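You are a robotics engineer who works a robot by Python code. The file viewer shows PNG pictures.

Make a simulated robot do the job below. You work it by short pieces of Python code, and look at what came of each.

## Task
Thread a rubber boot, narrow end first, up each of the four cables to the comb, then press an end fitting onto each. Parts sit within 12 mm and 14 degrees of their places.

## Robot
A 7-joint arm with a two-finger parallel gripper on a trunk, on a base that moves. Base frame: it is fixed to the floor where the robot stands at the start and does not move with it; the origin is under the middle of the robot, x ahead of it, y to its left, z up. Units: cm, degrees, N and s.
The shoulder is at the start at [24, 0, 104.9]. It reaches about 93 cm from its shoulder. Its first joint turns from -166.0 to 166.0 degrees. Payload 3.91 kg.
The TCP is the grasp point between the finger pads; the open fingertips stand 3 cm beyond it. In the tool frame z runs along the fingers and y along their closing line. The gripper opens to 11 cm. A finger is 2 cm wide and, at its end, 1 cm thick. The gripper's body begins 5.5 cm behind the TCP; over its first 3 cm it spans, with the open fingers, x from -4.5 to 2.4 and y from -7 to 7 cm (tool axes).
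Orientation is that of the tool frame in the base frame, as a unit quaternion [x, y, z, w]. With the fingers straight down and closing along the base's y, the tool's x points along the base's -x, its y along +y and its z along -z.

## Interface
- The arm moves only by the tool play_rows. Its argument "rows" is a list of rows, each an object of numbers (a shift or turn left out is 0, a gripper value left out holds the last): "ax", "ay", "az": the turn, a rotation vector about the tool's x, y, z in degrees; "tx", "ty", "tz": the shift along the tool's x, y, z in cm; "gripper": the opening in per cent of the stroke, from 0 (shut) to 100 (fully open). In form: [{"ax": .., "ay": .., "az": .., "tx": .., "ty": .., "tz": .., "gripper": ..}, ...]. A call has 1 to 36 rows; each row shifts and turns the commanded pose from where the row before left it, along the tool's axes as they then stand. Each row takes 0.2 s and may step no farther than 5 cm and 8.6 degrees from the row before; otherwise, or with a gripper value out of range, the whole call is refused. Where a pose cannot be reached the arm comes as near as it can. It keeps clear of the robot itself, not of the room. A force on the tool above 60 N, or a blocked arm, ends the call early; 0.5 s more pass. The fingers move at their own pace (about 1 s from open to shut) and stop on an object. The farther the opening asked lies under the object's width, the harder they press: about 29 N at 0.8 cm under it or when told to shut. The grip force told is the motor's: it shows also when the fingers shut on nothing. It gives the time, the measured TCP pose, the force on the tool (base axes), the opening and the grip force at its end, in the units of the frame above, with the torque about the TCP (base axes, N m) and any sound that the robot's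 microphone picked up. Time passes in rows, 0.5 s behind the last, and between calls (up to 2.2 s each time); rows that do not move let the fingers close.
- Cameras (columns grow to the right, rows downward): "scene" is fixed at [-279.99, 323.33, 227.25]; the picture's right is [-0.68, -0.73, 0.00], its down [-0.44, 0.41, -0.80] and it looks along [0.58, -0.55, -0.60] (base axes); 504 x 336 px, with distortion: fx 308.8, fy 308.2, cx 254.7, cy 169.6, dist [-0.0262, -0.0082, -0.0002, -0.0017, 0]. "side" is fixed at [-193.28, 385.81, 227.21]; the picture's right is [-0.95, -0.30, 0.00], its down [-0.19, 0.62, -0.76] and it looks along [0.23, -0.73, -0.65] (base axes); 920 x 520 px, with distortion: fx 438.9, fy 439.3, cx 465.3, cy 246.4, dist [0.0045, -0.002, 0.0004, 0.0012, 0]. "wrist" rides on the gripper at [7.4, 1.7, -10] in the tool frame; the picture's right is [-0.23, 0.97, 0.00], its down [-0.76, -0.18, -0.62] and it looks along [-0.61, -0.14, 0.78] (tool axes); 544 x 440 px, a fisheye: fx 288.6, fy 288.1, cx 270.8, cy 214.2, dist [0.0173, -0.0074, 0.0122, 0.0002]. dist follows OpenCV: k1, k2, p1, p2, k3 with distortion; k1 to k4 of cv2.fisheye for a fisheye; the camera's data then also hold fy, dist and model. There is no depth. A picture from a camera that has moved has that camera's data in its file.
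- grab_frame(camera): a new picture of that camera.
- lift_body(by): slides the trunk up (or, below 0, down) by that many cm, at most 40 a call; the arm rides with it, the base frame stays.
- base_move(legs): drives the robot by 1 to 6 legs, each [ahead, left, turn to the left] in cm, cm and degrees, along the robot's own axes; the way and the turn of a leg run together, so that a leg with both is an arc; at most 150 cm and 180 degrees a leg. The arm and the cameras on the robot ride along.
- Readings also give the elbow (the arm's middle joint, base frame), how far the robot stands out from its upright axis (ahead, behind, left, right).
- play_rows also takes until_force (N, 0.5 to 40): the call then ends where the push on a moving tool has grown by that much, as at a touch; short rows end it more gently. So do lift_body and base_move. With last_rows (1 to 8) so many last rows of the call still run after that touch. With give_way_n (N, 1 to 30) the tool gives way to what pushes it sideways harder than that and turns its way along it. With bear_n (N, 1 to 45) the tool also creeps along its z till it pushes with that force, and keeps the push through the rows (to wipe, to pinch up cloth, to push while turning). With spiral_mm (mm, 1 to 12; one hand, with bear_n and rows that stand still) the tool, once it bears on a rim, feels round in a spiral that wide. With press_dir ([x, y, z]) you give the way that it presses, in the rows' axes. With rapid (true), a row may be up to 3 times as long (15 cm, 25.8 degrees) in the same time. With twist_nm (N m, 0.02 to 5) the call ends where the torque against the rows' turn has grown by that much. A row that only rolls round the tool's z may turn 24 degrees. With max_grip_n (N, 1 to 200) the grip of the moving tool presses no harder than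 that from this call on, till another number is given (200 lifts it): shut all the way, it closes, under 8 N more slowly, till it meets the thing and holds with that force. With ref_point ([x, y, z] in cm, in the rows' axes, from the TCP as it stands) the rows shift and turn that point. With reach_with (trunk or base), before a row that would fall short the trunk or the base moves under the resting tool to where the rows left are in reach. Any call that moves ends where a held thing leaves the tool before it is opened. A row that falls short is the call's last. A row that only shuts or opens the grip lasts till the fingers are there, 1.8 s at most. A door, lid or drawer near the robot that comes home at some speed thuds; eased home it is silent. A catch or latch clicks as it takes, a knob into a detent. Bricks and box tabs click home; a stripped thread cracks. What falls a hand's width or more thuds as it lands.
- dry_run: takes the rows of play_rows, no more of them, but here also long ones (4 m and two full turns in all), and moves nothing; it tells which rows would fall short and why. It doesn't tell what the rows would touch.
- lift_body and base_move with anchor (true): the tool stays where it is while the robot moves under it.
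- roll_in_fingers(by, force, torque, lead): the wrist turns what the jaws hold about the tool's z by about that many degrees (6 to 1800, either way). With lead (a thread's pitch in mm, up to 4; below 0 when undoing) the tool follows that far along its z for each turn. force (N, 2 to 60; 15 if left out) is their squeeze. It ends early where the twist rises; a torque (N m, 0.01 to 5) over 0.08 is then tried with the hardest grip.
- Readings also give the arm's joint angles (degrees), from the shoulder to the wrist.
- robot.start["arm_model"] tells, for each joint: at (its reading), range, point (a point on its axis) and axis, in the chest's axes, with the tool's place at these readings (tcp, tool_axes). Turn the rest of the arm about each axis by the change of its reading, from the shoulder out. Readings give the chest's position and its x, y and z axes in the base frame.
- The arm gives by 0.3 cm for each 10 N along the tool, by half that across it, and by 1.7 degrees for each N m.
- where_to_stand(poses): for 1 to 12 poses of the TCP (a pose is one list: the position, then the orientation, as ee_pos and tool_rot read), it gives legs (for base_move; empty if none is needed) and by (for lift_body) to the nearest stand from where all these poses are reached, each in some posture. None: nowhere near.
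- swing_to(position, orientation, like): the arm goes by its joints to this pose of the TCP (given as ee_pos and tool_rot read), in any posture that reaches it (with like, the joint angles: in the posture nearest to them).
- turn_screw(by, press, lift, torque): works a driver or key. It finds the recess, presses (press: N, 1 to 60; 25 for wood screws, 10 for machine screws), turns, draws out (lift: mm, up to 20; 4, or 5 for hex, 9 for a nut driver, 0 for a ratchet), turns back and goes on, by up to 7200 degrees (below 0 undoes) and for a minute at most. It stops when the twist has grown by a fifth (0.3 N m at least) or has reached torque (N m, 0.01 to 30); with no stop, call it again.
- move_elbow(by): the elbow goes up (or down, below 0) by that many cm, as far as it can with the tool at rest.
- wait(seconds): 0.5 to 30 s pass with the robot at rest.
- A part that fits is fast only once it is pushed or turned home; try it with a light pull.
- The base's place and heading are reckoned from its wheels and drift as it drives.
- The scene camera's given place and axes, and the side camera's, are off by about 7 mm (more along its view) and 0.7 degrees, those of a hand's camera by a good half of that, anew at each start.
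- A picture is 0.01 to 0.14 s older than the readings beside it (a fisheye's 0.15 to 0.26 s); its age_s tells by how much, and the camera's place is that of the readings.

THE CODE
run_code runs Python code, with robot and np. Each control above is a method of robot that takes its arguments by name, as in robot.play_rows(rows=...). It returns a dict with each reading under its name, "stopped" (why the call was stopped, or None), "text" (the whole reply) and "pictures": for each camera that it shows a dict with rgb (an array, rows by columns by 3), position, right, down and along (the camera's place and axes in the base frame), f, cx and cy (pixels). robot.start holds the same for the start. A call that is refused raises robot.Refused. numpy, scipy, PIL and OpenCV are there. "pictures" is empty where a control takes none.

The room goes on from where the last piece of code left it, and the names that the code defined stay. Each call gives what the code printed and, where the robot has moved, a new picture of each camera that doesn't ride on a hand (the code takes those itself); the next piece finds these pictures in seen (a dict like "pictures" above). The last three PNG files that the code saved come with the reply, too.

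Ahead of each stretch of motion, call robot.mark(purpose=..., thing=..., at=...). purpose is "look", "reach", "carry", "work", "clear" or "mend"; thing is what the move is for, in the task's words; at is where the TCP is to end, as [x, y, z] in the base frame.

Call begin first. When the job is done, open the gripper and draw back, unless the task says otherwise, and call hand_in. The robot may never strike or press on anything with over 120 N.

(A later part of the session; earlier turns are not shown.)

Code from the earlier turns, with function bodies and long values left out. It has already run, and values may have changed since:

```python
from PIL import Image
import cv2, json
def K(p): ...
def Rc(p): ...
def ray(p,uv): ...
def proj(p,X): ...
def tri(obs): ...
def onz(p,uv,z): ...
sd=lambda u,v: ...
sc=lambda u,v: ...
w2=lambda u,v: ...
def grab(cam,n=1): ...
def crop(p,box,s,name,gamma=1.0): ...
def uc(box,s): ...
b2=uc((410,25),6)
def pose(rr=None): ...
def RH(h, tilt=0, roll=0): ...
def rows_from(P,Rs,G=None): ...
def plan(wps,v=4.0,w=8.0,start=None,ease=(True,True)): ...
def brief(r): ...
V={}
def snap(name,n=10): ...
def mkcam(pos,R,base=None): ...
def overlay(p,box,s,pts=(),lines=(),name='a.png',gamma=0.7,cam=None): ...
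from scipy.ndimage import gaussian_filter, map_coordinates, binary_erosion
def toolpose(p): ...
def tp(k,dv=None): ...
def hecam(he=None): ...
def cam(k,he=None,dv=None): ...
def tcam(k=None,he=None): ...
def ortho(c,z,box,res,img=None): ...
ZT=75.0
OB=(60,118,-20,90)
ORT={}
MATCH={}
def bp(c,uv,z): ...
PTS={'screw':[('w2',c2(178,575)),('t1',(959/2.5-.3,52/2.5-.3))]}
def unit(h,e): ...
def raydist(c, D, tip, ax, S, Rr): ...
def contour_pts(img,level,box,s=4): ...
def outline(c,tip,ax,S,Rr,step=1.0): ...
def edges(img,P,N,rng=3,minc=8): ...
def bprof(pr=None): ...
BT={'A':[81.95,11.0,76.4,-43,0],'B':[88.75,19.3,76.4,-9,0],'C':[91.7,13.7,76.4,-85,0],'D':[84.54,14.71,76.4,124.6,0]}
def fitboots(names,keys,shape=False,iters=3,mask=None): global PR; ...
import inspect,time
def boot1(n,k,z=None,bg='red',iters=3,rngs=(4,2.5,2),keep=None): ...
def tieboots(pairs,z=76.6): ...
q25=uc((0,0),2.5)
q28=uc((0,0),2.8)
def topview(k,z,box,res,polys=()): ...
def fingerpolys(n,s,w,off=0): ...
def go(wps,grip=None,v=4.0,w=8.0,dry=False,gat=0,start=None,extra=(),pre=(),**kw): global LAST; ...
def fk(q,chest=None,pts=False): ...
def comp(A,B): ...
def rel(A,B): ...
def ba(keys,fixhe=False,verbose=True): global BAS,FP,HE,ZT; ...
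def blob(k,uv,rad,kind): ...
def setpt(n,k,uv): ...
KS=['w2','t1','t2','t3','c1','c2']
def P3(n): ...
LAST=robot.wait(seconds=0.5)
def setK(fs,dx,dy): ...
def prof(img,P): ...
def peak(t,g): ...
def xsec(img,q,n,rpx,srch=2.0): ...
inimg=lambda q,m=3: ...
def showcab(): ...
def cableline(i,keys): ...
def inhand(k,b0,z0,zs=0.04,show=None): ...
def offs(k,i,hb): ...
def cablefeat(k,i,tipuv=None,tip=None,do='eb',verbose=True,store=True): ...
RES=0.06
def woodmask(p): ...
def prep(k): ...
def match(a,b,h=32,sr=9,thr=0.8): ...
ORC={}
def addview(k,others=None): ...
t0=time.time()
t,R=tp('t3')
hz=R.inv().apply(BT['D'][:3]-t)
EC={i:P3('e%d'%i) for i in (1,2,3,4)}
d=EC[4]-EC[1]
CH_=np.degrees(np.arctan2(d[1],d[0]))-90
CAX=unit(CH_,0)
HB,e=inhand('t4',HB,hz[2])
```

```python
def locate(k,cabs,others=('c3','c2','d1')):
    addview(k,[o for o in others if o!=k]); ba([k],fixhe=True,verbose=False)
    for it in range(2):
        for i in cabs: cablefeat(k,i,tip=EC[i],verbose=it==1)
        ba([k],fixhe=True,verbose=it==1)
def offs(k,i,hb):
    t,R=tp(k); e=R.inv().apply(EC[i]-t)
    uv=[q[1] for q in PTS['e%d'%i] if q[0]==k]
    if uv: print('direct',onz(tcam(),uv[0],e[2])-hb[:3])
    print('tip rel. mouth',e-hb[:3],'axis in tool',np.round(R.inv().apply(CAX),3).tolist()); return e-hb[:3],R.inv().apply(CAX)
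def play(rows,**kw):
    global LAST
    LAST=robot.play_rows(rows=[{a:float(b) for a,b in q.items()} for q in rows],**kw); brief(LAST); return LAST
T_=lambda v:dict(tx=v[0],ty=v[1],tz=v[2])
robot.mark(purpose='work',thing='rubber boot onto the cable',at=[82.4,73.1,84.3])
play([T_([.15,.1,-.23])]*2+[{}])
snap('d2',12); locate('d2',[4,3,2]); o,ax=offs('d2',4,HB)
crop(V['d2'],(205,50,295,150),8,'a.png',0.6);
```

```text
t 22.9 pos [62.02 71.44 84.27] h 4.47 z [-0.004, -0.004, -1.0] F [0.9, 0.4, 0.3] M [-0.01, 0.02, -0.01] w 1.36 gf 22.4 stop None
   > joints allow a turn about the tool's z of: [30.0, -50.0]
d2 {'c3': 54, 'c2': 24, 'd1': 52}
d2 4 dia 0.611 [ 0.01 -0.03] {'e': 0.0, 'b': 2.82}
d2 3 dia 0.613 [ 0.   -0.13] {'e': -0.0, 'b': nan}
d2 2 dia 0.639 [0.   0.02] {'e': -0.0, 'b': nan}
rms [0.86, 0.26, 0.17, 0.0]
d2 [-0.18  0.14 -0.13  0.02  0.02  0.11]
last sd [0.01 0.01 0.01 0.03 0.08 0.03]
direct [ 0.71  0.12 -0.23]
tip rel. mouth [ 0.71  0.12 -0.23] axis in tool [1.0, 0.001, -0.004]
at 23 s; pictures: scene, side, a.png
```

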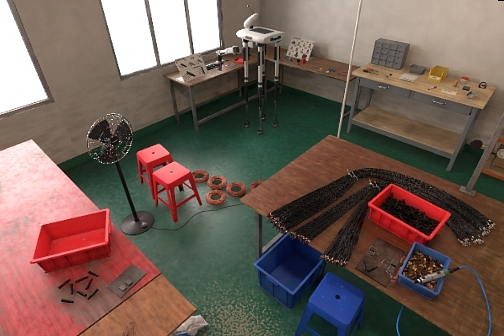

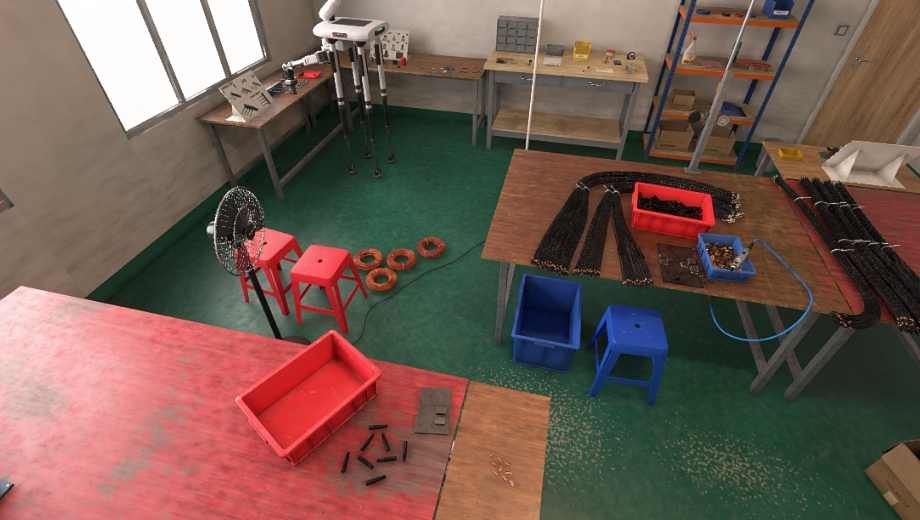

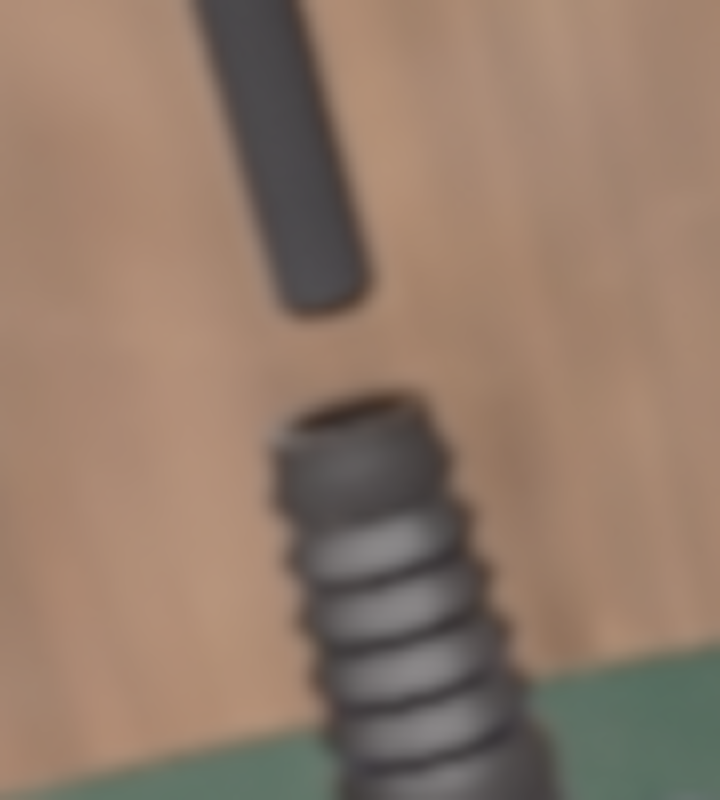

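```python
play([T_([.2,.1,-.19]),T_([.25,.02,-.04]),{}])
snap('d3',12); locate('d3',[4,3,2]); o,ax=offs('d3',4,HB)
crop(V['d3'],(205,50,295,150),8,'a.png',0.6)
for k in('c3','d1','d2','d3'): print(V[k]['q'])
```

```text
t 23.8 pos [62.45 71.43 84.5 ] h 4.47 z [-0.004, -0.004, -1.0] F [-0.1, 0.1, -0.5] M [0.0, 0.04, 0.05] w 1.36 gf 21.3 stop None
   > joints allow a turn about the tool's z of: [120.0, -50.0]
d3 {'c3': 65, 'c2': 24, 'd1': 61}
d3 4 dia 0.607 [-0.   -0.07] {'e': 0.02, 'b': 2.82}
d3 3 dia 0.609 [ 0.   -0.22] {'e': -0.01, 'b': nan}
d3 2 dia 0.637 [ 0.   -0.12] {'e': -0.01, 'b': nan}
rms [0.38, 0.24, 0.23, 0.0]
d3 [-0.09  0.   -0.07  0.01 -0.01  0.13]
last sd [0.01 0.01 0.01 0.03 0.07 0.03]
direct [ 0.26 -0.08  0.08]
tip rel. mouth [ 0.24 -0.07  0.08] axis in tool [1.0, 0.001, -0.004]
[-114.9, 100.3, 89.3, 129.6, 81.5, 83.9, -6.4]
[-117.4, 107.6, 100.6, 124.5, 80.6, 71.7, -8.6]
[-117.1, 107.9, 100.0, 124.6, 80.1, 72.0, -8.9]
[-116.4, 108.1, 99.7, 124.1, 79.7, 72.3, -9.1]
at 24 s; pictures: scene, side, a.png
```

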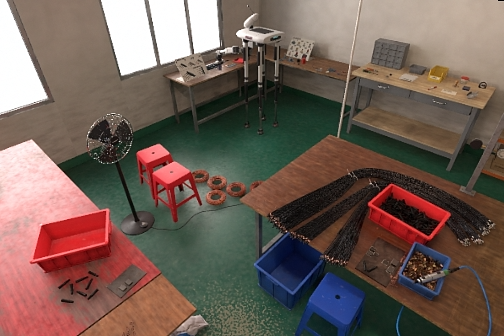

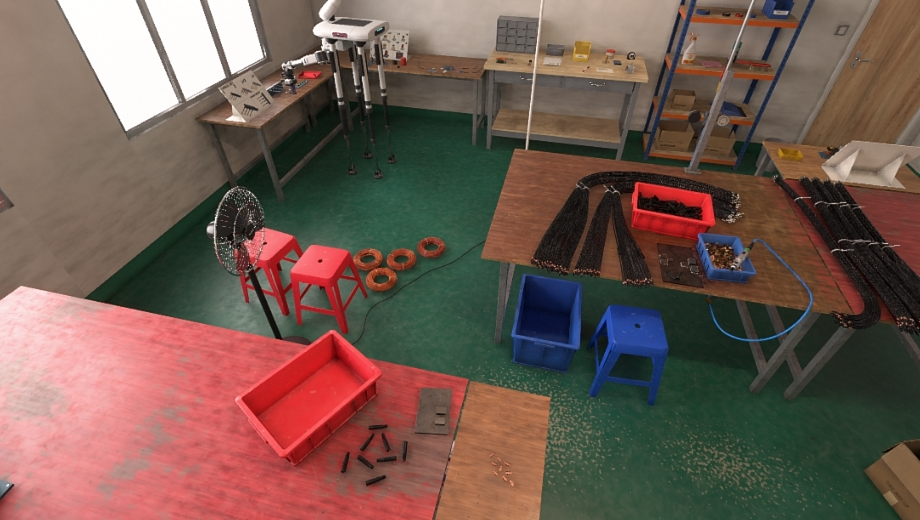

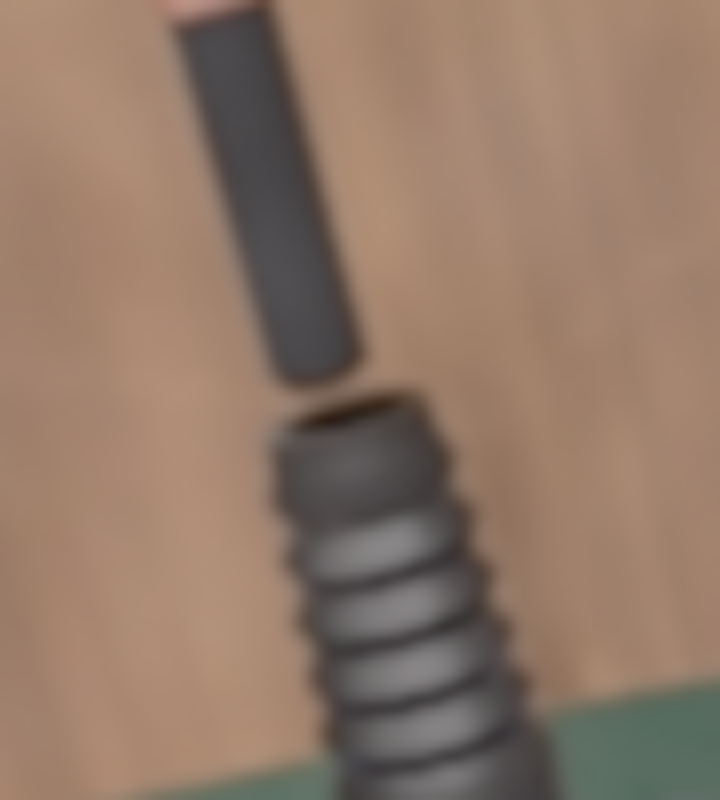

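```python
def settle(s=0.5):
    global LAST
    LAST=robot.wait(seconds=s); brief(LAST)
settle(); snap('d4',12); locate('d4',[4,3,2]); o,ax=offs('d4',4,HB)
```

```text
t 24.3 pos [62.46 71.42 84.49] h 4.47 z [-0.004, -0.004, -1.0] F [0.3, 0.3, 0.1] M [0.03, -0.02, 0.02] w 1.36 gf 21.3 stop None
   > mean force: [0.19, 0.34, -0.44]
d4 {'c3': 64, 'c2': 24, 'd1': 53}
d4 4 dia 0.607 [ 0.  -0.1] {'e': -0.23, 'b': 2.82}
d4 3 dia 0.604 [ 0.  -0.2] {'e': -0.0, 'b': nan}
d4 2 dia 0.634 [ 0.   -0.12] {'e': 0.01, 'b': nan}
rms [0.42, 0.25, 0.79, 0.0]
d4 [-0.07  0.09 -0.06  0.01  0.02  0.11]
last sd [0.01 0.01 0.01 0.03 0.08 0.03]
direct [-0.02  0.    0.09]
tip rel. mouth [0.2  0.01 0.09] axis in tool [1.0, 0.001, -0.004]
at 24 s; pictures: scene, side
```

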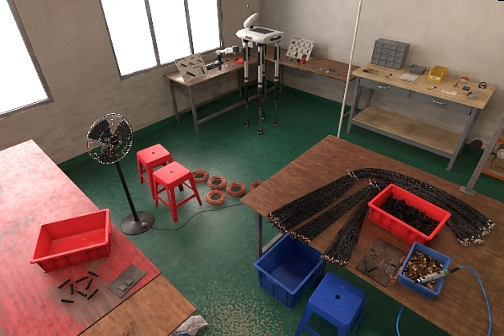

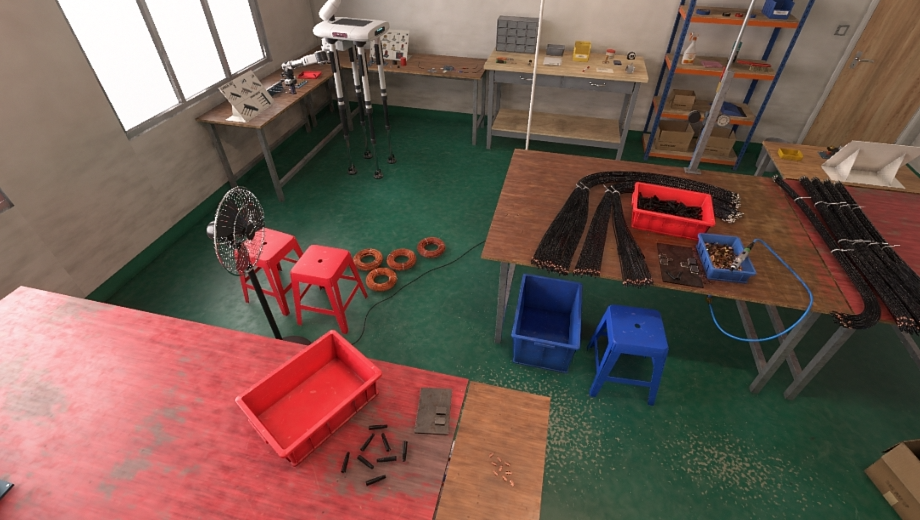

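```python
PTS['e4']=[q for q in PTS['e4'] if q[0]!='d4']
play([T_([.08,0,.07]),T_([.15,0,0]),T_([.2,0,0]),T_([.3,0,0]),T_([.4,0,0]),T_([.4,0,0])],until_force=4)
snap('d5',6); crop(V['d5'],(150,0,420,220),4,'a.png',0.6);
```

```text
t 25.9 pos [63.88 71.63 84.42] h 4.59 z [-0.004, -0.004, -1.0] F [-0.3, -0.9, 0.4] M [0.0, -0.02, 0.0] w 1.36 gf 21.2 stop None
   > joints allow a turn about the tool's z of: [180.0, -60.0]
at 26 s; pictures: scene, side, a.png
```

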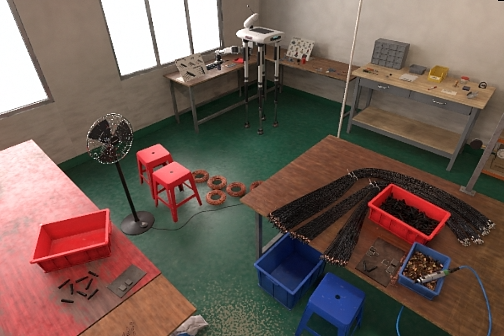

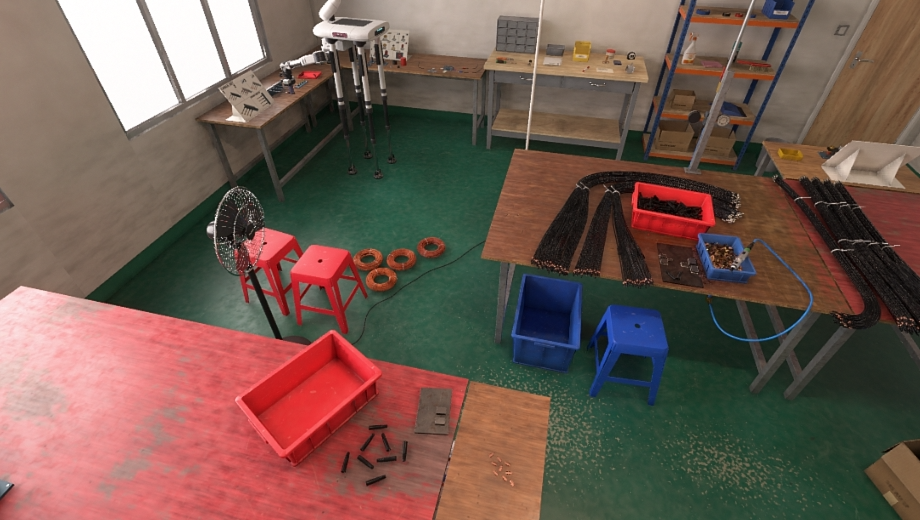

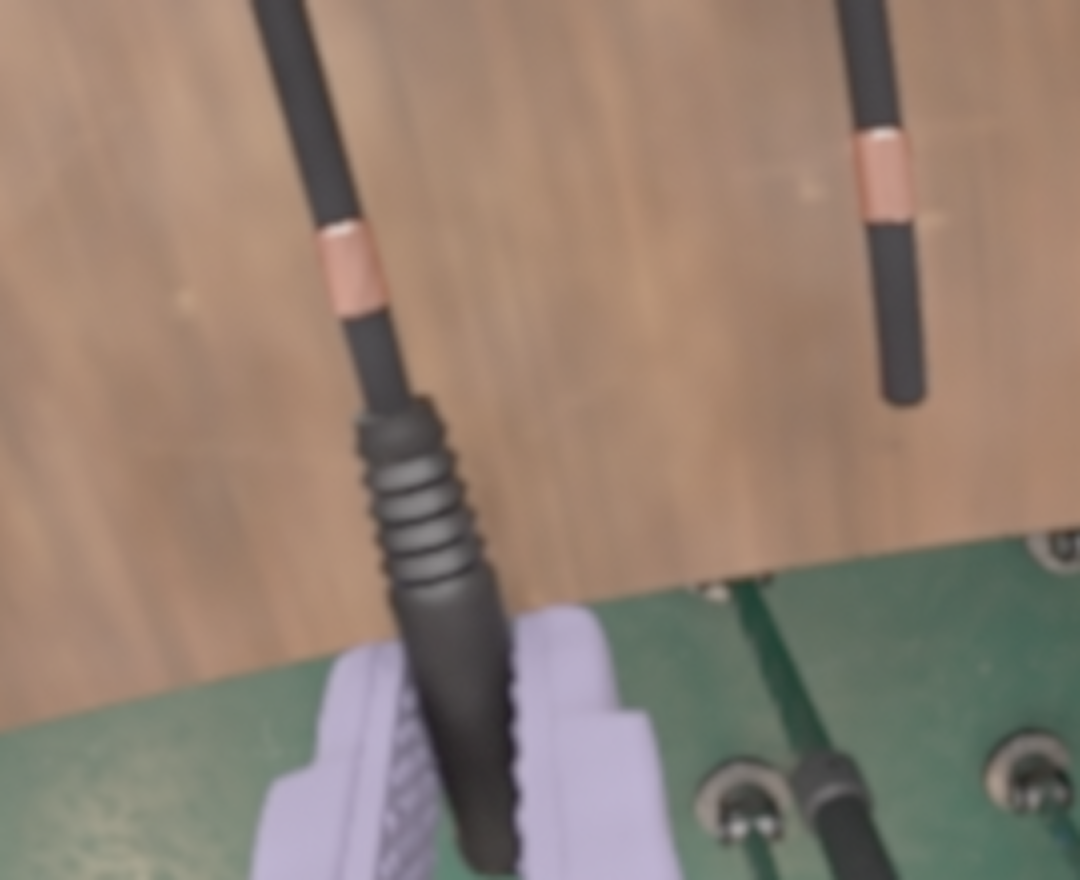

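```python
ax=np.array([1,0.001,-0.002])
play([T_(ax*s) for s in [.4]*3+[.5]*4+[1]*14+[.5,.4,.3,.2,.15,.1]],until_force=6)
snap('d6',6); crop(V['d6'],(0,0,544,300),2.5,'a.png',0.6); print(LAST['joint angles'])
```

```text
t 34.3 pos [82.51 73.   84.4 ] h 4.81 z [0.0, -0.002, -1.0] F [-4.6, -2.0, -1.3] M [-0.04, 0.09, -0.04] w 1.36 gf 21.2 stop None
   > joints allow a turn about the tool's z of: [180.0, -160.0]
[-84.0, 103.1, 102.8, 92.6, 77.1, 77.1, -10.5]
at 34 s; pictures: scene, side, a.png
```

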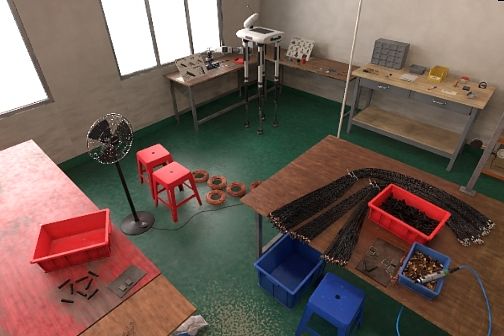

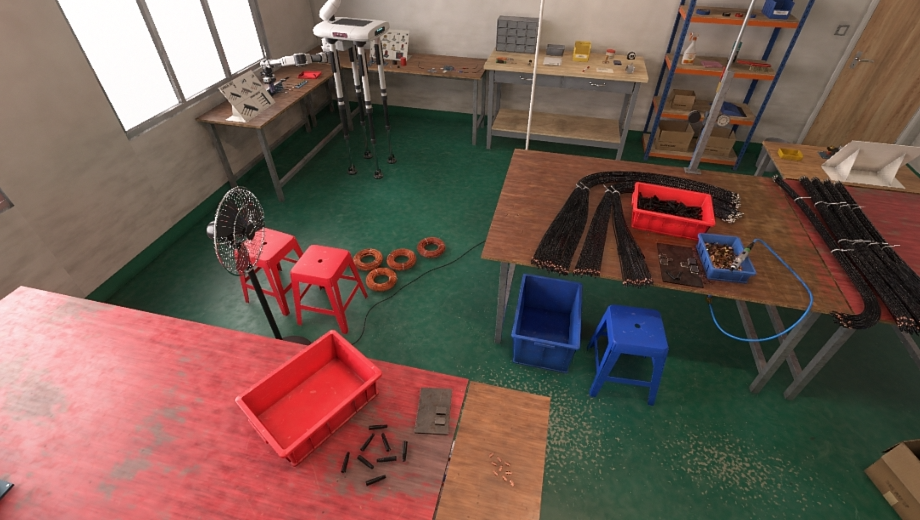

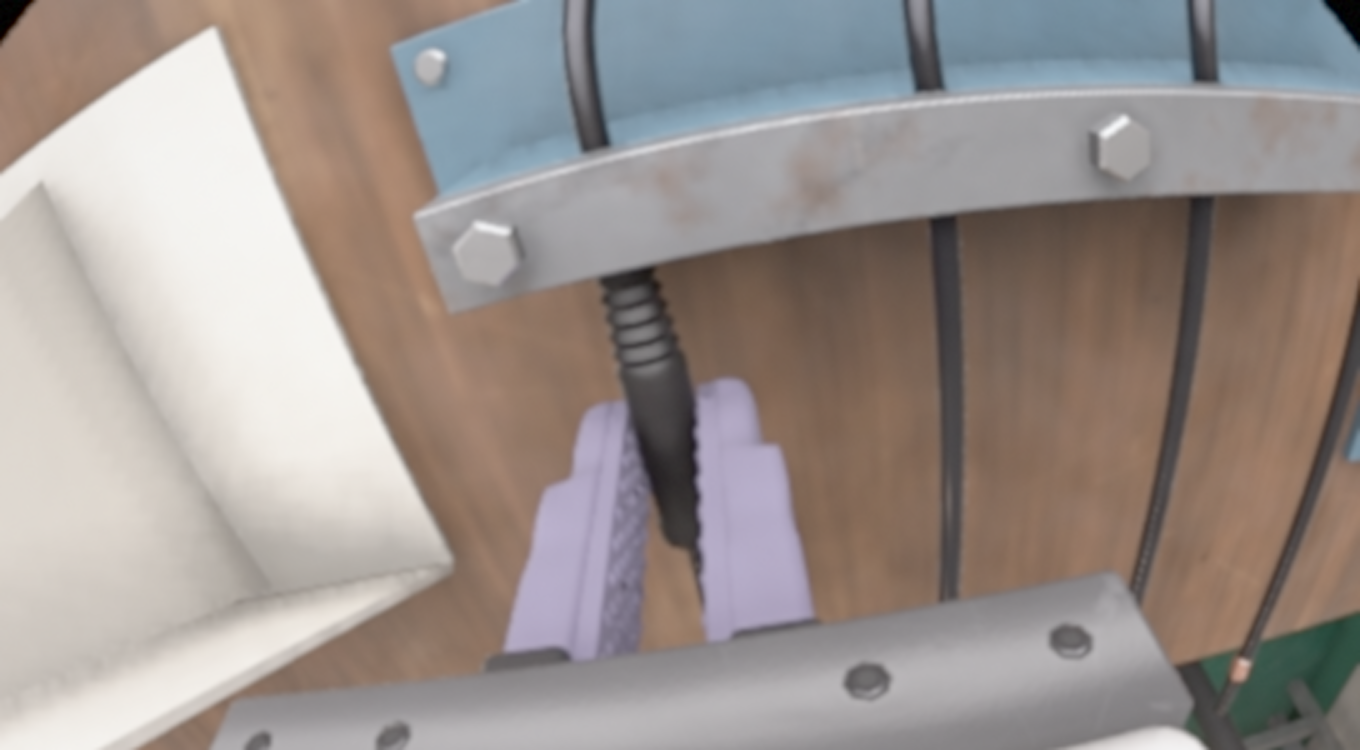

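```python
print('card corner',onz(cam('d6'),q25(452,565),76.2),onz(cam('c3'),q28(168,235),76.2),onz(cam('d6'),q25(215,28),76.2))
robot.mark(purpose='clear',thing='rubber boot',at=[82,66,90])
play([{'gripper':26},{'gripper':26}])
t,R=pose()
go([(t+[-0.2,-0.1,2.5],RH(4.5)),([81,64,90],RH(-2))],v=3)
snap('d7',8); crop(V['d7'],(0,0,544,300),2.5,'a.png',0.6)
b=BT['A']; g=b[:3]-unit(b[3],0)*4.2
robot.mark(purpose='reach',thing='rubber boot',at=[g[0],g[1],79.4])
go([([79.5,30,88],RH(-30)),([g[0],g[1],83.2],RH(b[3]))],extra=[{},{},{},{}])
snap('t5',10); crop(V['t5'],(0,0,544,300),2.5,'b.png',0.6);
```

```text
card corner [75.12 82.27 76.2 ] [75.26 82.14 76.2 ] [94.32 83.84 76.2 ]
t 35.7 pos [82.5 73.  84.4] h 4.81 z [-0.002, -0.002, -1.0] F [0.6, 0.1, 0.4] M [-0.02, 0.01, 0.0] w 2.83 gf 0.1 stop None
   > mean force: [0.06, 0.2, -0.28]
   > joints allow a turn about the tool's z of: [180.0, -160.0]
t 37.4 pos [81.32 64.12 90.05] h -1.95 z [0.002, 0.006, -1.0] F [-0.3, -0.2, -0.3] M [0.02, 0.03, -0.02] w 2.83 gf 0.1 stop None
   > joints allow a turn about the tool's z of: [190.0, -50.0]
t 41.3 pos [78.36 14.09 83.28] h -43.43 z [-0.0, -0.006, -1.0] F [-0.1, -0.1, -0.3] M [0.02, 0.01, -0.03] w 2.83 gf 0.2 stop None
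   > mean force: [0.22, -0.06, 0.03]
   > joints allow a turn about the tool's z of: [210.0, -130.0]
at 41 s; pictures: scene, side, a.png, b.png
```

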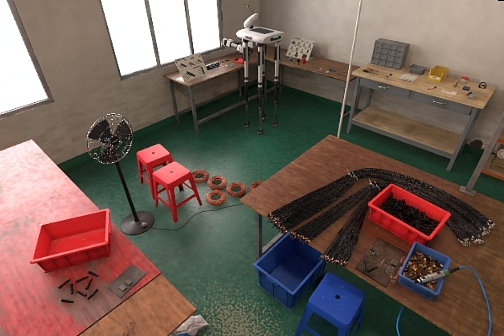

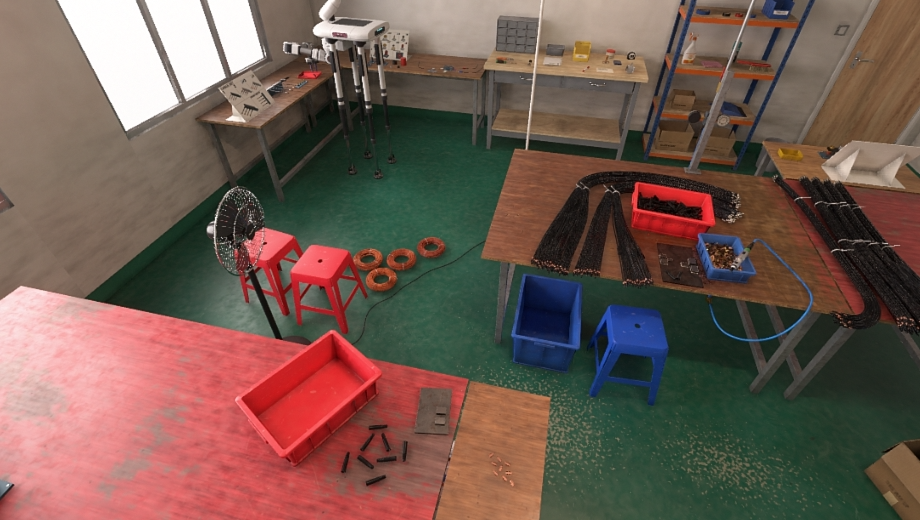

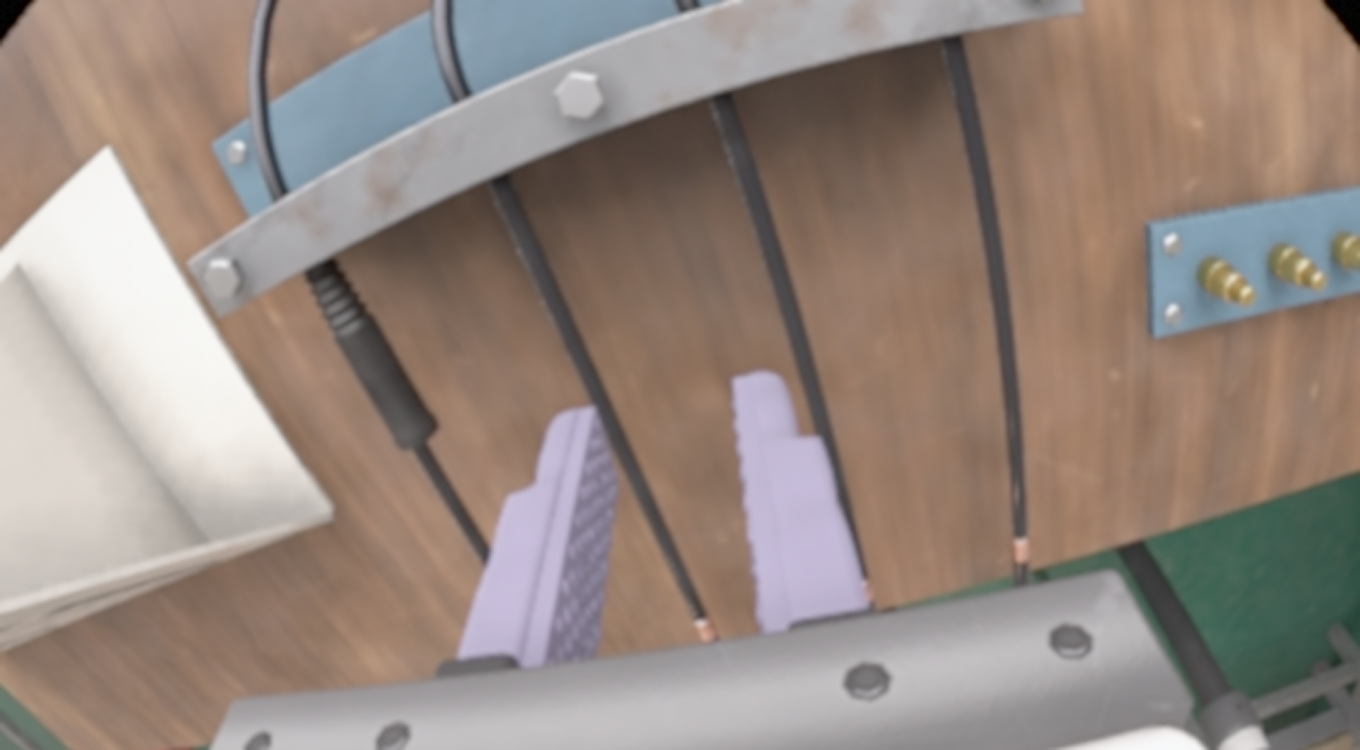

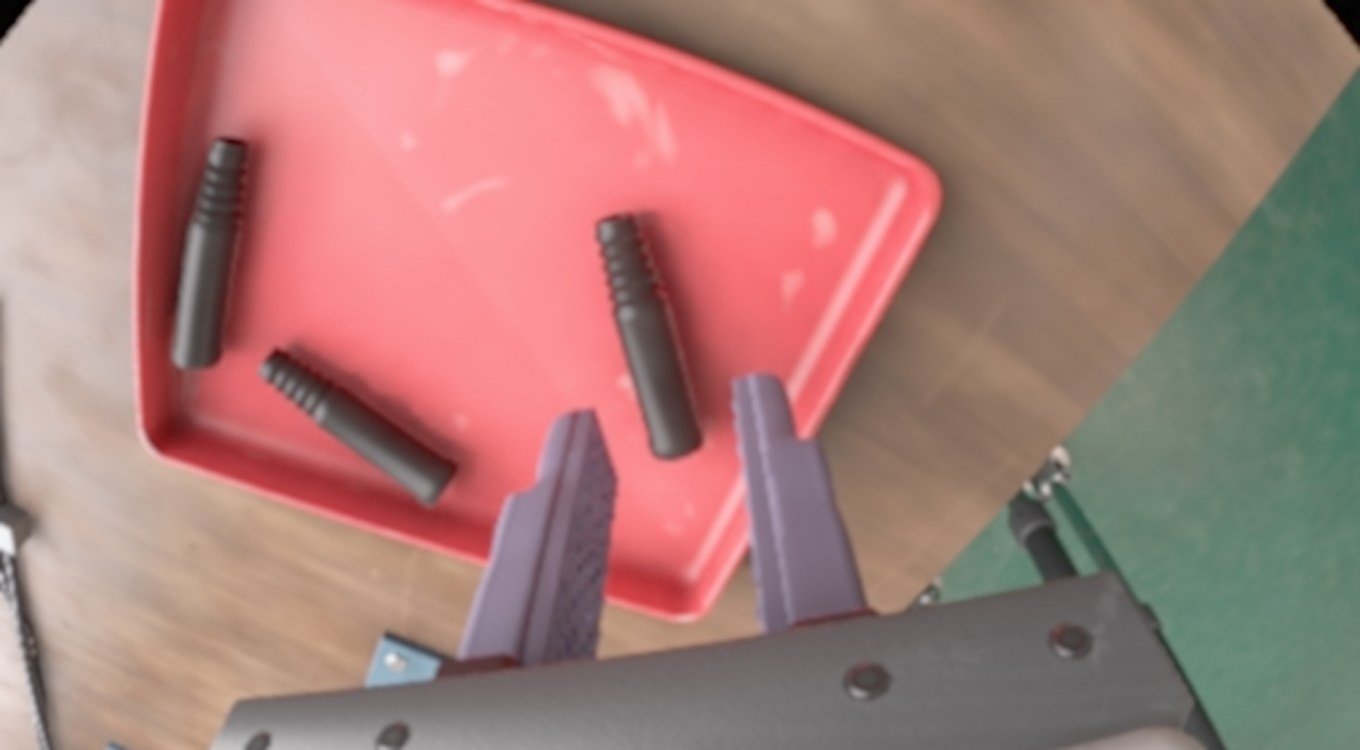

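```python
addview('t5',['w2','t1','t2','t3','c1']); ba(['t5'],fixhe=True)
tieboots([(n,'t5') for n in 'ABC'],z=76.85); KS+=['t5','d2']; ba(KS); showcab()
for n in 'ABC':
    a,b=P3(n+'0'),P3(n+'1'); d=a-b; BT[n]=np.r_[a,np.degrees(np.arctan2(d[1],d[0])),0]
fitboots(list('ABCD'),dict(A=['t1','t2','t3','t5'],B=['t1','t2','t3','t5'],C=['t1','t2','t3','t5'],D=['t1','t2','t3']),shape=True,iters=2)
t,R=tp('t3'); print(t,R.inv().apply(BT['D'][:3]-t))
EC={i:P3('e%d'%i) for i in (1,2,3,4)}
```

```text
t5 {'w2': 60, 't1': 65, 't2': 44, 't3': 34, 'c1': 29}
rms [0.34, 0.26, 0.0, 0.0]
t5 [ 0.01 -0.08 -0.07  0.02  0.06 -0.06]
last sd [0.02 0.01 0.01 0.05 0.06 0.03]
A t5 [ 81.81  11.46  76.88 -43.12   0.  ] 0.33
B t5 [88.51 19.82 76.85 -9.78  0.  ] 0.21
C t5 [ 91.62  14.27  76.95 -82.39   0.  ] 0.29
HE [ 0.43  0.24 -0.79  0.41 -0.02 -0.3 ] ZT 75.90 FP [0.99 0.12] sd [0.03 0.02 0.05 0.05 0.06 0.07 0.05 0.01 0.02]
rms [0.96, 0.26, 0.6, 0.51]
t3 [ 0.08 -0.13 -0.05  0.03  0.06 -0.09]
c1 [-0.1   0.04 -0.05  0.   -0.18 -0.1 ]
c2 [ 0.1  -0.02  0.04  0.04 -0.04 -0.07]
c3 [ 0.02 -0.02 -0.08 -0.05 -0.   -0.2 ]
d1 [-0.01 -0.06  0.13 -0.03  0.13 -0.07]
t5 [-0.03 -0.06 -0.09  0.13 -0.03 -0.11]
d2 [-0.17  0.14 -0.13  0.02  0.05  0.1 ]
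last sd [0.01 0.01 0.01 0.03 0.08 0.04]
e1 [68.26 53.89 81.93] [0.2 0.1 0.1 0.1] b1 [71.04 54.11 81.91] [0.  0.1 0. ] 
e2 [67.79 59.9  81.93] [0.2 0.1 0.1 0.  0.2 0.  0.2 0.1] b2 [70.58 60.11 81.93] [0.  0.1 0.1 0. ] 
e3 [67.32 65.9  81.94] [0.2 0.1 0.2 0.  0.2 0.1] b3 [70.1  66.12 81.92] [0.  0.1] 
e4 [66.84 71.91 81.9 ] [0.1 0.1 0.1 0.2] b4 [69.64 72.13 81.91] [0.  0.  0.1 0.1 0.1] 
rms 0.354292095984716 [6.45 0.5  0.61 0.69 0.77]
A [ 81.75  11.44  77.04 -43.09  -0.87]
B [88.41 19.68 77.07 -8.85 -1.23]
C [ 91.46  14.19  77.05 -82.72  -0.85]
D [ 84.37  15.05  76.85 123.95  -2.35]
[86.9  11.57 79.31] [ 4.32 -0.17  2.43]
at 41 s; pictures: none, as the robot has not moved
```

```python
b=BT['A']; g=b[:3]-unit(b[3],0)*4.25; g[2]=79.42
go([(g,RH(b[3]))],v=1.2,start=tp('t5'),until_force=5)
play([{'gripper':0},{'gripper':0},{}])
snap('t6',10); addview('t6',['t1','t2','t3','t5']); ba(['t6'],fixhe=True); t,R=tp('t6'); print(t)
z0=R.inv().apply(np.r_[b[:2],76.9]-t)[2]; HB,e=inhand('t6',[4.25,0,z0,0,0],z0); print(HB,e,inhand('t6',HB,z0,zs=3),inhand('t4',HB,z0,zs=3))
Image.fromarray(np.hstack([crop(V[k],(205,85,335,235),5,None,0.7) for k in('t4','t6')])).save('a.png')
def pre(i,gap): 
    R=RH(CH_); return EC[i]-CAX*gap-R.apply(HB[:3]),R
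tg,RB=pre(3,0.8)
way=[(t+[-0.5,1,5],RH(-40)),([66,42,88],RH(-12)),(tg+[-0.3,-3,1.2],RH(3)),(tg,RB)]
go(way,dry=True)
```

```text
t 43.4 pos [78.76 14.41 79.52] h -43.07 z [0.0, -0.004, -1.0] F [-0.3, 0.2, -0.6] M [-0.05, -0.02, 0.01] w 2.83 gf 0.2 stop None
   > joints allow a turn about the tool's z of: [210.0, -130.0]
t 44.9 pos [78.79 14.4  79.53] h -42.92 z [-0.004, -0.0, -1.0] F [0.0, 0.0, 0.1] M [0.0, 0.03, 0.0] w 1.36 gf 17.1 stop None
   > mean force: [-0.17, 0.14, 0.14]
   > joints allow a turn about the tool's z of: [210.0, -130.0]
t6 {'t1': 37, 't2': 28, 't3': 26, 't5': 54}
rms [0.3, 0.28, 0.0, 0.0]
t6 [-0.   -0.05 -0.07  0.01  0.06 -0.1 ]
last sd [0.02 0.01 0.01 0.07 0.09 0.04]
[78.76 14.44 79.41]
[4.27 0.05 2.49 1.43 0.  ] 0.46 (array([4.25, 0.03, 2.57, 1.35, 0.  ]), 0.46) (array([ 4.35, -0.  ,  2.3 , -0.15,  0.  ]), 0.46)
17 would fall short: row 9, 10, 11 (row 9: joint 4 at its end (1 is at the shoulder); short by 0.5 cm and 0.0 degrees; another posture of the arm reaches the last pose; with reach_with the robot looks for a place from which the rows are in reach)
at 45 s; pictures: scene, side, a.png
```

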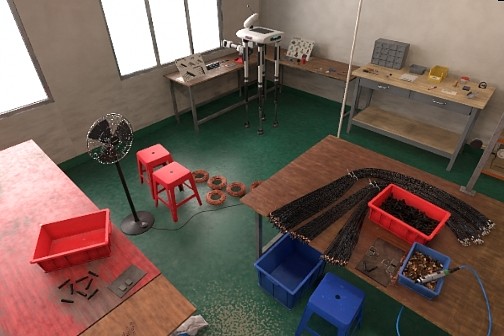

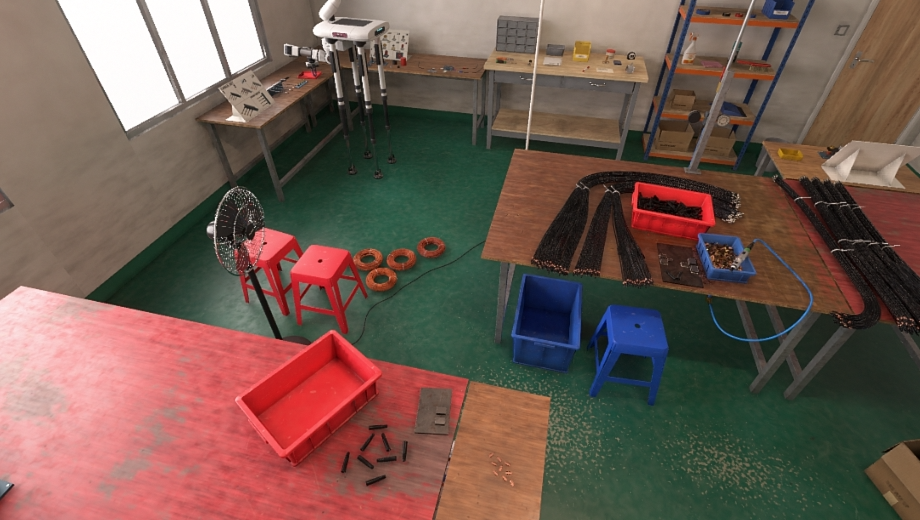

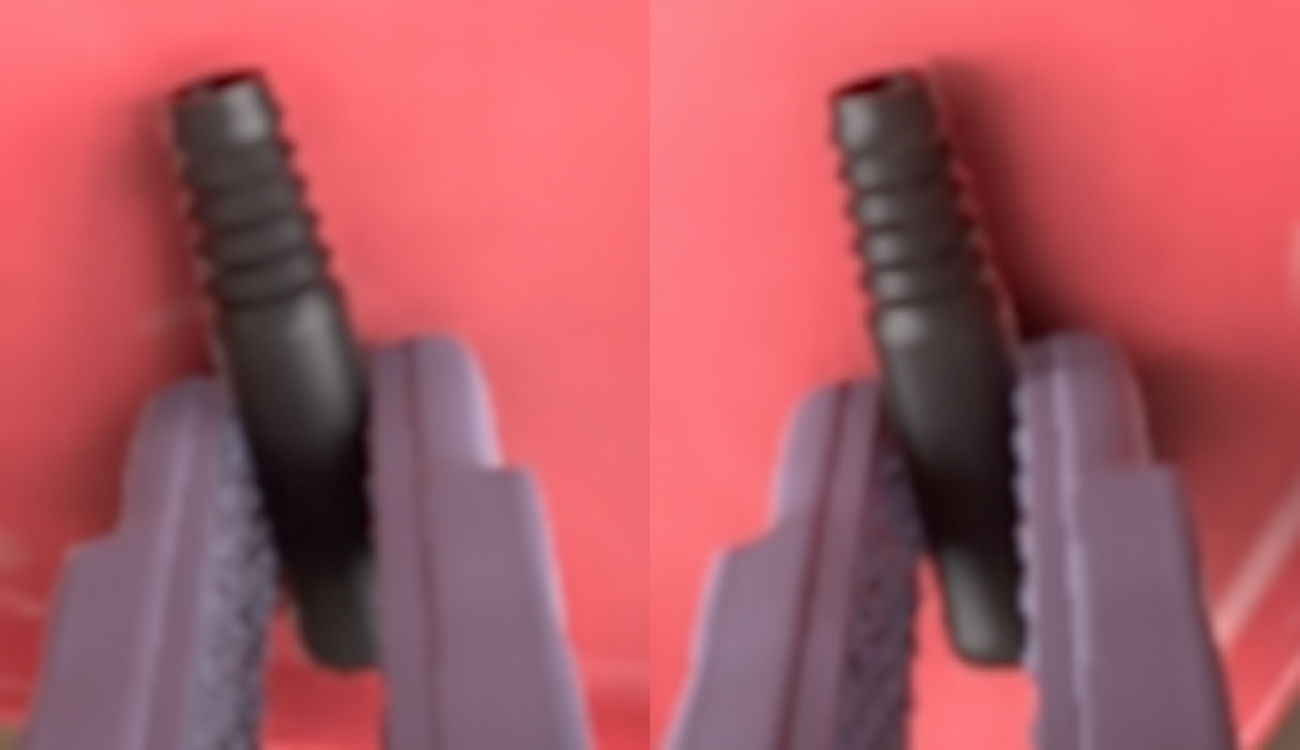

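```python
HB[1]=0.02; tg,RB=pre(3,0.8)
way=[(t+[-0.5,1,5],RH(-40)),([71,38,88.5],RH(-15)),([65,56,87.6],RH(0)),(tg+[0,-2.5,1.0],RH(3.5)),(tg,RB)]
go(way,dry=True)
robot.mark(purpose='carry',thing='rubber boot',at=tg.tolist())
go(way,start=tp('t6'),extra=[{}]*5)
snap('e1',12); locate('e1',[4,3,2,1]); HB,e=inhand('e1',HB,z0); print(HB,e,inhand('e1',HB,z0,zs=3),inhand('d2',HB,z0,zs=3)); o,ax=offs('e1',3,HB)
crop(V['e1'],(0,0,544,230),2.5,'a.png',0.6);
```

```text
17 every row is in reach
t 49.4 pos [62.1  65.57 84.63] h 4.59 z [0.006, -0.002, -1.0] F [-0.7, -0.6, -0.7] M [-0.04, 0.0, -0.01] w 1.36 gf 16.5 stop None
   > mean force: [0.16, -0.03, -0.17]
   > joints allow a turn about the tool's z of: [20.0, -150.0]
e1 {'c3': 81, 'c2': 23, 'd1': 50}
e1 4 dia 0.615 [ 0.22 -5.13] {'e': 0.01, 'b': 2.8}
e1 3 dia 0.611 [0.   0.13] {'e': -0.01, 'b': 2.8}
e1 2 dia 0.614 [0.  0.1] {'e': -0.0, 'b': nan}
e1 1 dia 0.643 [ 0.   -0.02] {'e': -0.0, 'b': nan}
rms [0.38, 0.23, 0.73, 0.0]
e1 [-0.06  0.02 -0.07  0.13  0.05  0.05]
last sd [0.01 0.01 0.01 0.03 0.06 0.03]
[4.28 0.05 2.49 0.29 0.  ] 0.64 (array([4.45, 0.15, 1.8 , 0.48, 0.  ]), 0.44) (array([ 4.49,  0.08,  1.71, -0.07,  0.  ]), 0.44)
direct [1.02 0.14 0.09]
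tip rel. mouth [1.03 0.13 0.09] axis in tool [1.0, 0.001, 0.006]
at 49 s; pictures: scene, side, a.png
```

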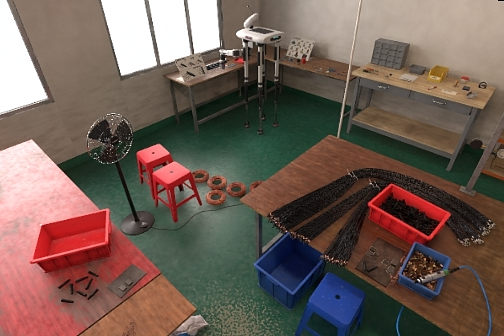

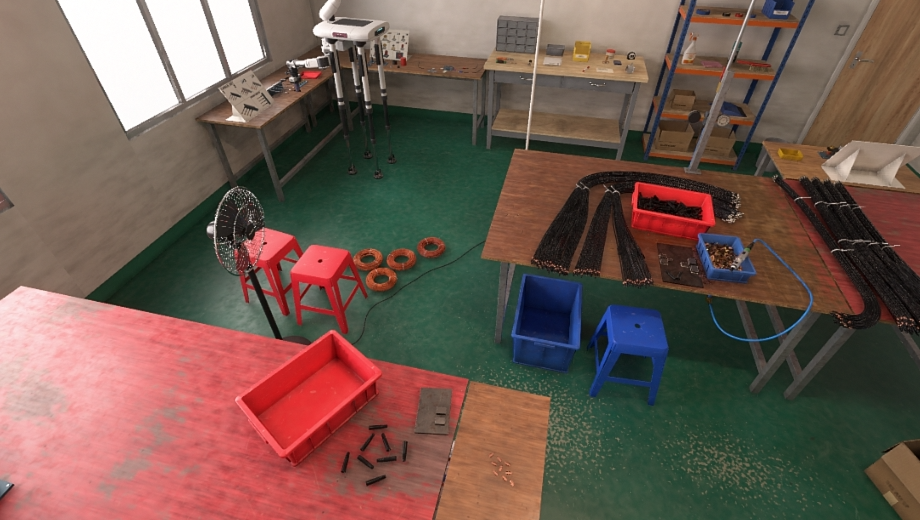

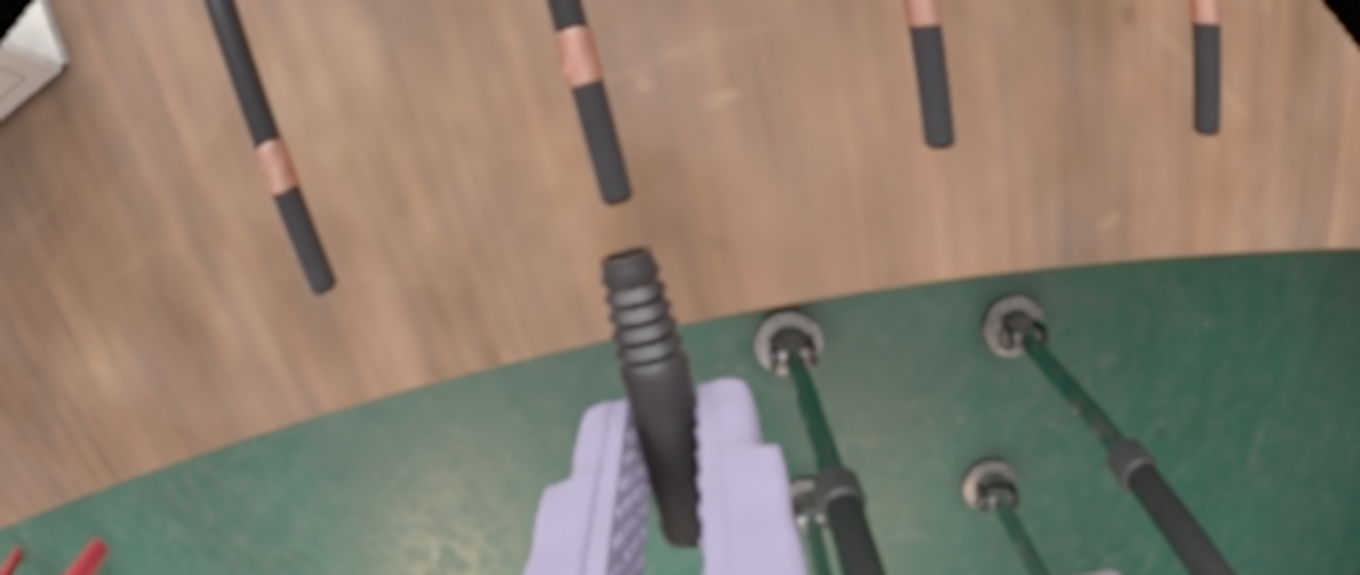

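```python
for n in('e4','b4'): PTS[n]=[q for q in PTS[n] if q[0]!='e1']
robot.mark(purpose='work',thing='rubber boot onto the cable',at=(tg+CAX*20.8).tolist())
play([T_([.3,.13,.06]),T_([.33,0,0])]+[{}]*5)
snap('e2',12); locate('e2',[3,2,1]); o,ax=offs('e2',3,HB)
def enter(o):
    play([T_([.1,o[1],o[2]]),T_([max(o[0]-.15,.1),0,0]),T_([.2,0,0]),T_([.3,0,0]),T_([.4,0,0]),T_([.4,0,0])],until_force=4)
    return .1+max(o[0]-.15,.1)+1.3-o[0]
if np.hypot(o[1],o[2])<0.13:
    dep=enter(o); print(dep)
snap('e3',6); crop(V['e3'],(150,0,420,220),3,'a.png',0.6);
```

```text
t 50.9 pos [62.68 65.5  84.63] h 4.59 z [0.006, -0.002, -1.0] F [0.5, 0.3, -0.3] M [-0.03, -0.03, 0.0] w 1.36 gf 17.1 stop None
   > mean force: [0.02, -0.05, 0.14]
   > joints allow a turn about the tool's z of: [190.0, -150.0]
e2 {'c3': 82, 'c2': 22, 'd1': 51}
e2 3 dia 0.606 [0.01 0.  ] {'e': -0.01, 'b': 2.8}
e2 2 dia 0.611 [0.   0.04] {'e': -0.0, 'b': nan}
e2 1 dia 0.632 [ 0.   -0.01] {'e': -0.0, 'b': nan}
rms [0.53, 0.23, 0.22, 0.0]
e2 [-0.07  0.01 -0.14  0.09  0.03  0.05]
last sd [0.01 0.01 0.01 0.03 0.06 0.03]
direct [0.43 0.02 0.03]
tip rel. mouth [0.44 0.02 0.03] axis in tool [1.0, 0.001, 0.007]
t 52.5 pos [64.51 65.61 84.22] h 4.59 z [0.006, -0.002, -1.0] F [-0.5, -0.2, 0.1] M [-0.02, -0.01, 0.0] w 1.36 gf 16.7 stop None
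   > joints allow a turn about the tool's z of: [190.0, -150.0]
1.25
at 53 s; pictures: scene, side, a.png
```

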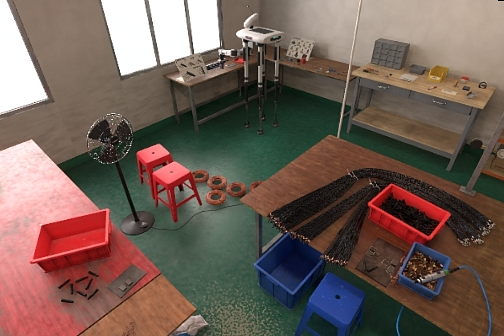

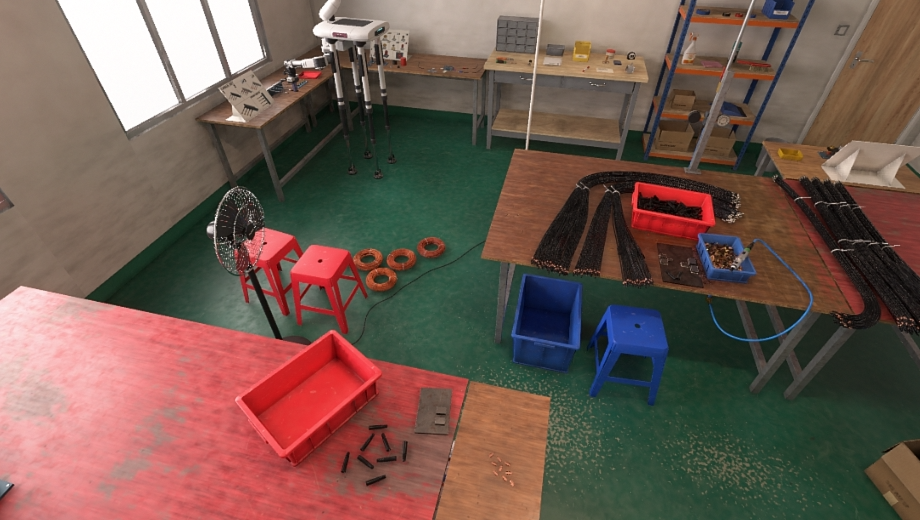

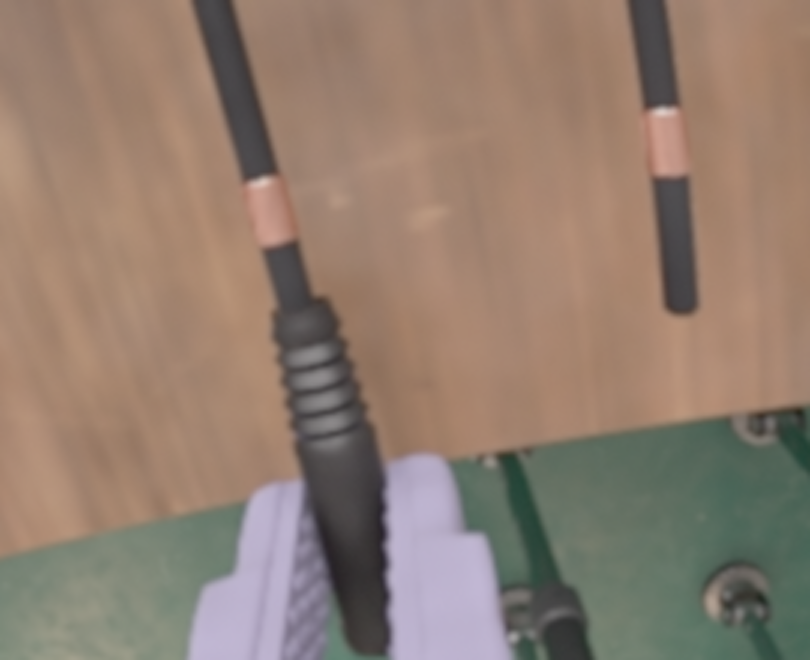

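```python
def slide(i):
    end=EC[i]+CAX*20.0-RH(CH_).apply(HB[:3]); end[2]+=0.06
    t,R=pose(); d=R.inv().apply(end-t); L=np.linalg.norm(d); d/=L
    rr=play([T_(d*s) for s in [.4]*2+[.5]*4+[1]*12],until_force=6)
    if rr['stopped']: return
    t,R=pose(); d=R.inv().apply(end-t); L=np.linalg.norm(d); print('left',d)
    d1=d-np.array([0.6,0,0])
    play([T_(d1/7)]*7+[T_([s,0,0]) for s in(.3,.2,.12,.08,.06,.05)],until_force=4)
slide(3)
snap('e4',6); crop(V['e4'],(0,0,544,260),2,'a.png',0.6);
```

```text
t 58.9 pos [79.13 66.87 84.65] h 4.59 z [0.006, -0.002, -1.0] F [-0.5, 0.8, -0.6] M [-0.01, 0.02, -0.02] w 1.36 gf 16.9 stop None
   > joints allow a turn about the tool's z of: [190.0, -150.0]
left [ 3.87 -0.01  0.18]
t 61.8 pos [83.09 67.14 84.42] h 4.59 z [0.006, -0.002, -1.0] F [0.0, -1.4, -1.3] M [-0.03, 0.01, -0.05] w 1.36 gf 17.0 stop stopped in row 12: the force on the tool changed by as much as was asked; the commanded pose now lies on the row's line, as far along as the tool got
   > joints allow a turn about the tool's z of: [190.0, -150.0]
   > stopped in row 12: the force on the tool changed by as much as was asked; the commanded pose now lies on the row's line, as far along as the tool got
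at 62 s; pictures: scene, side, a.png
```

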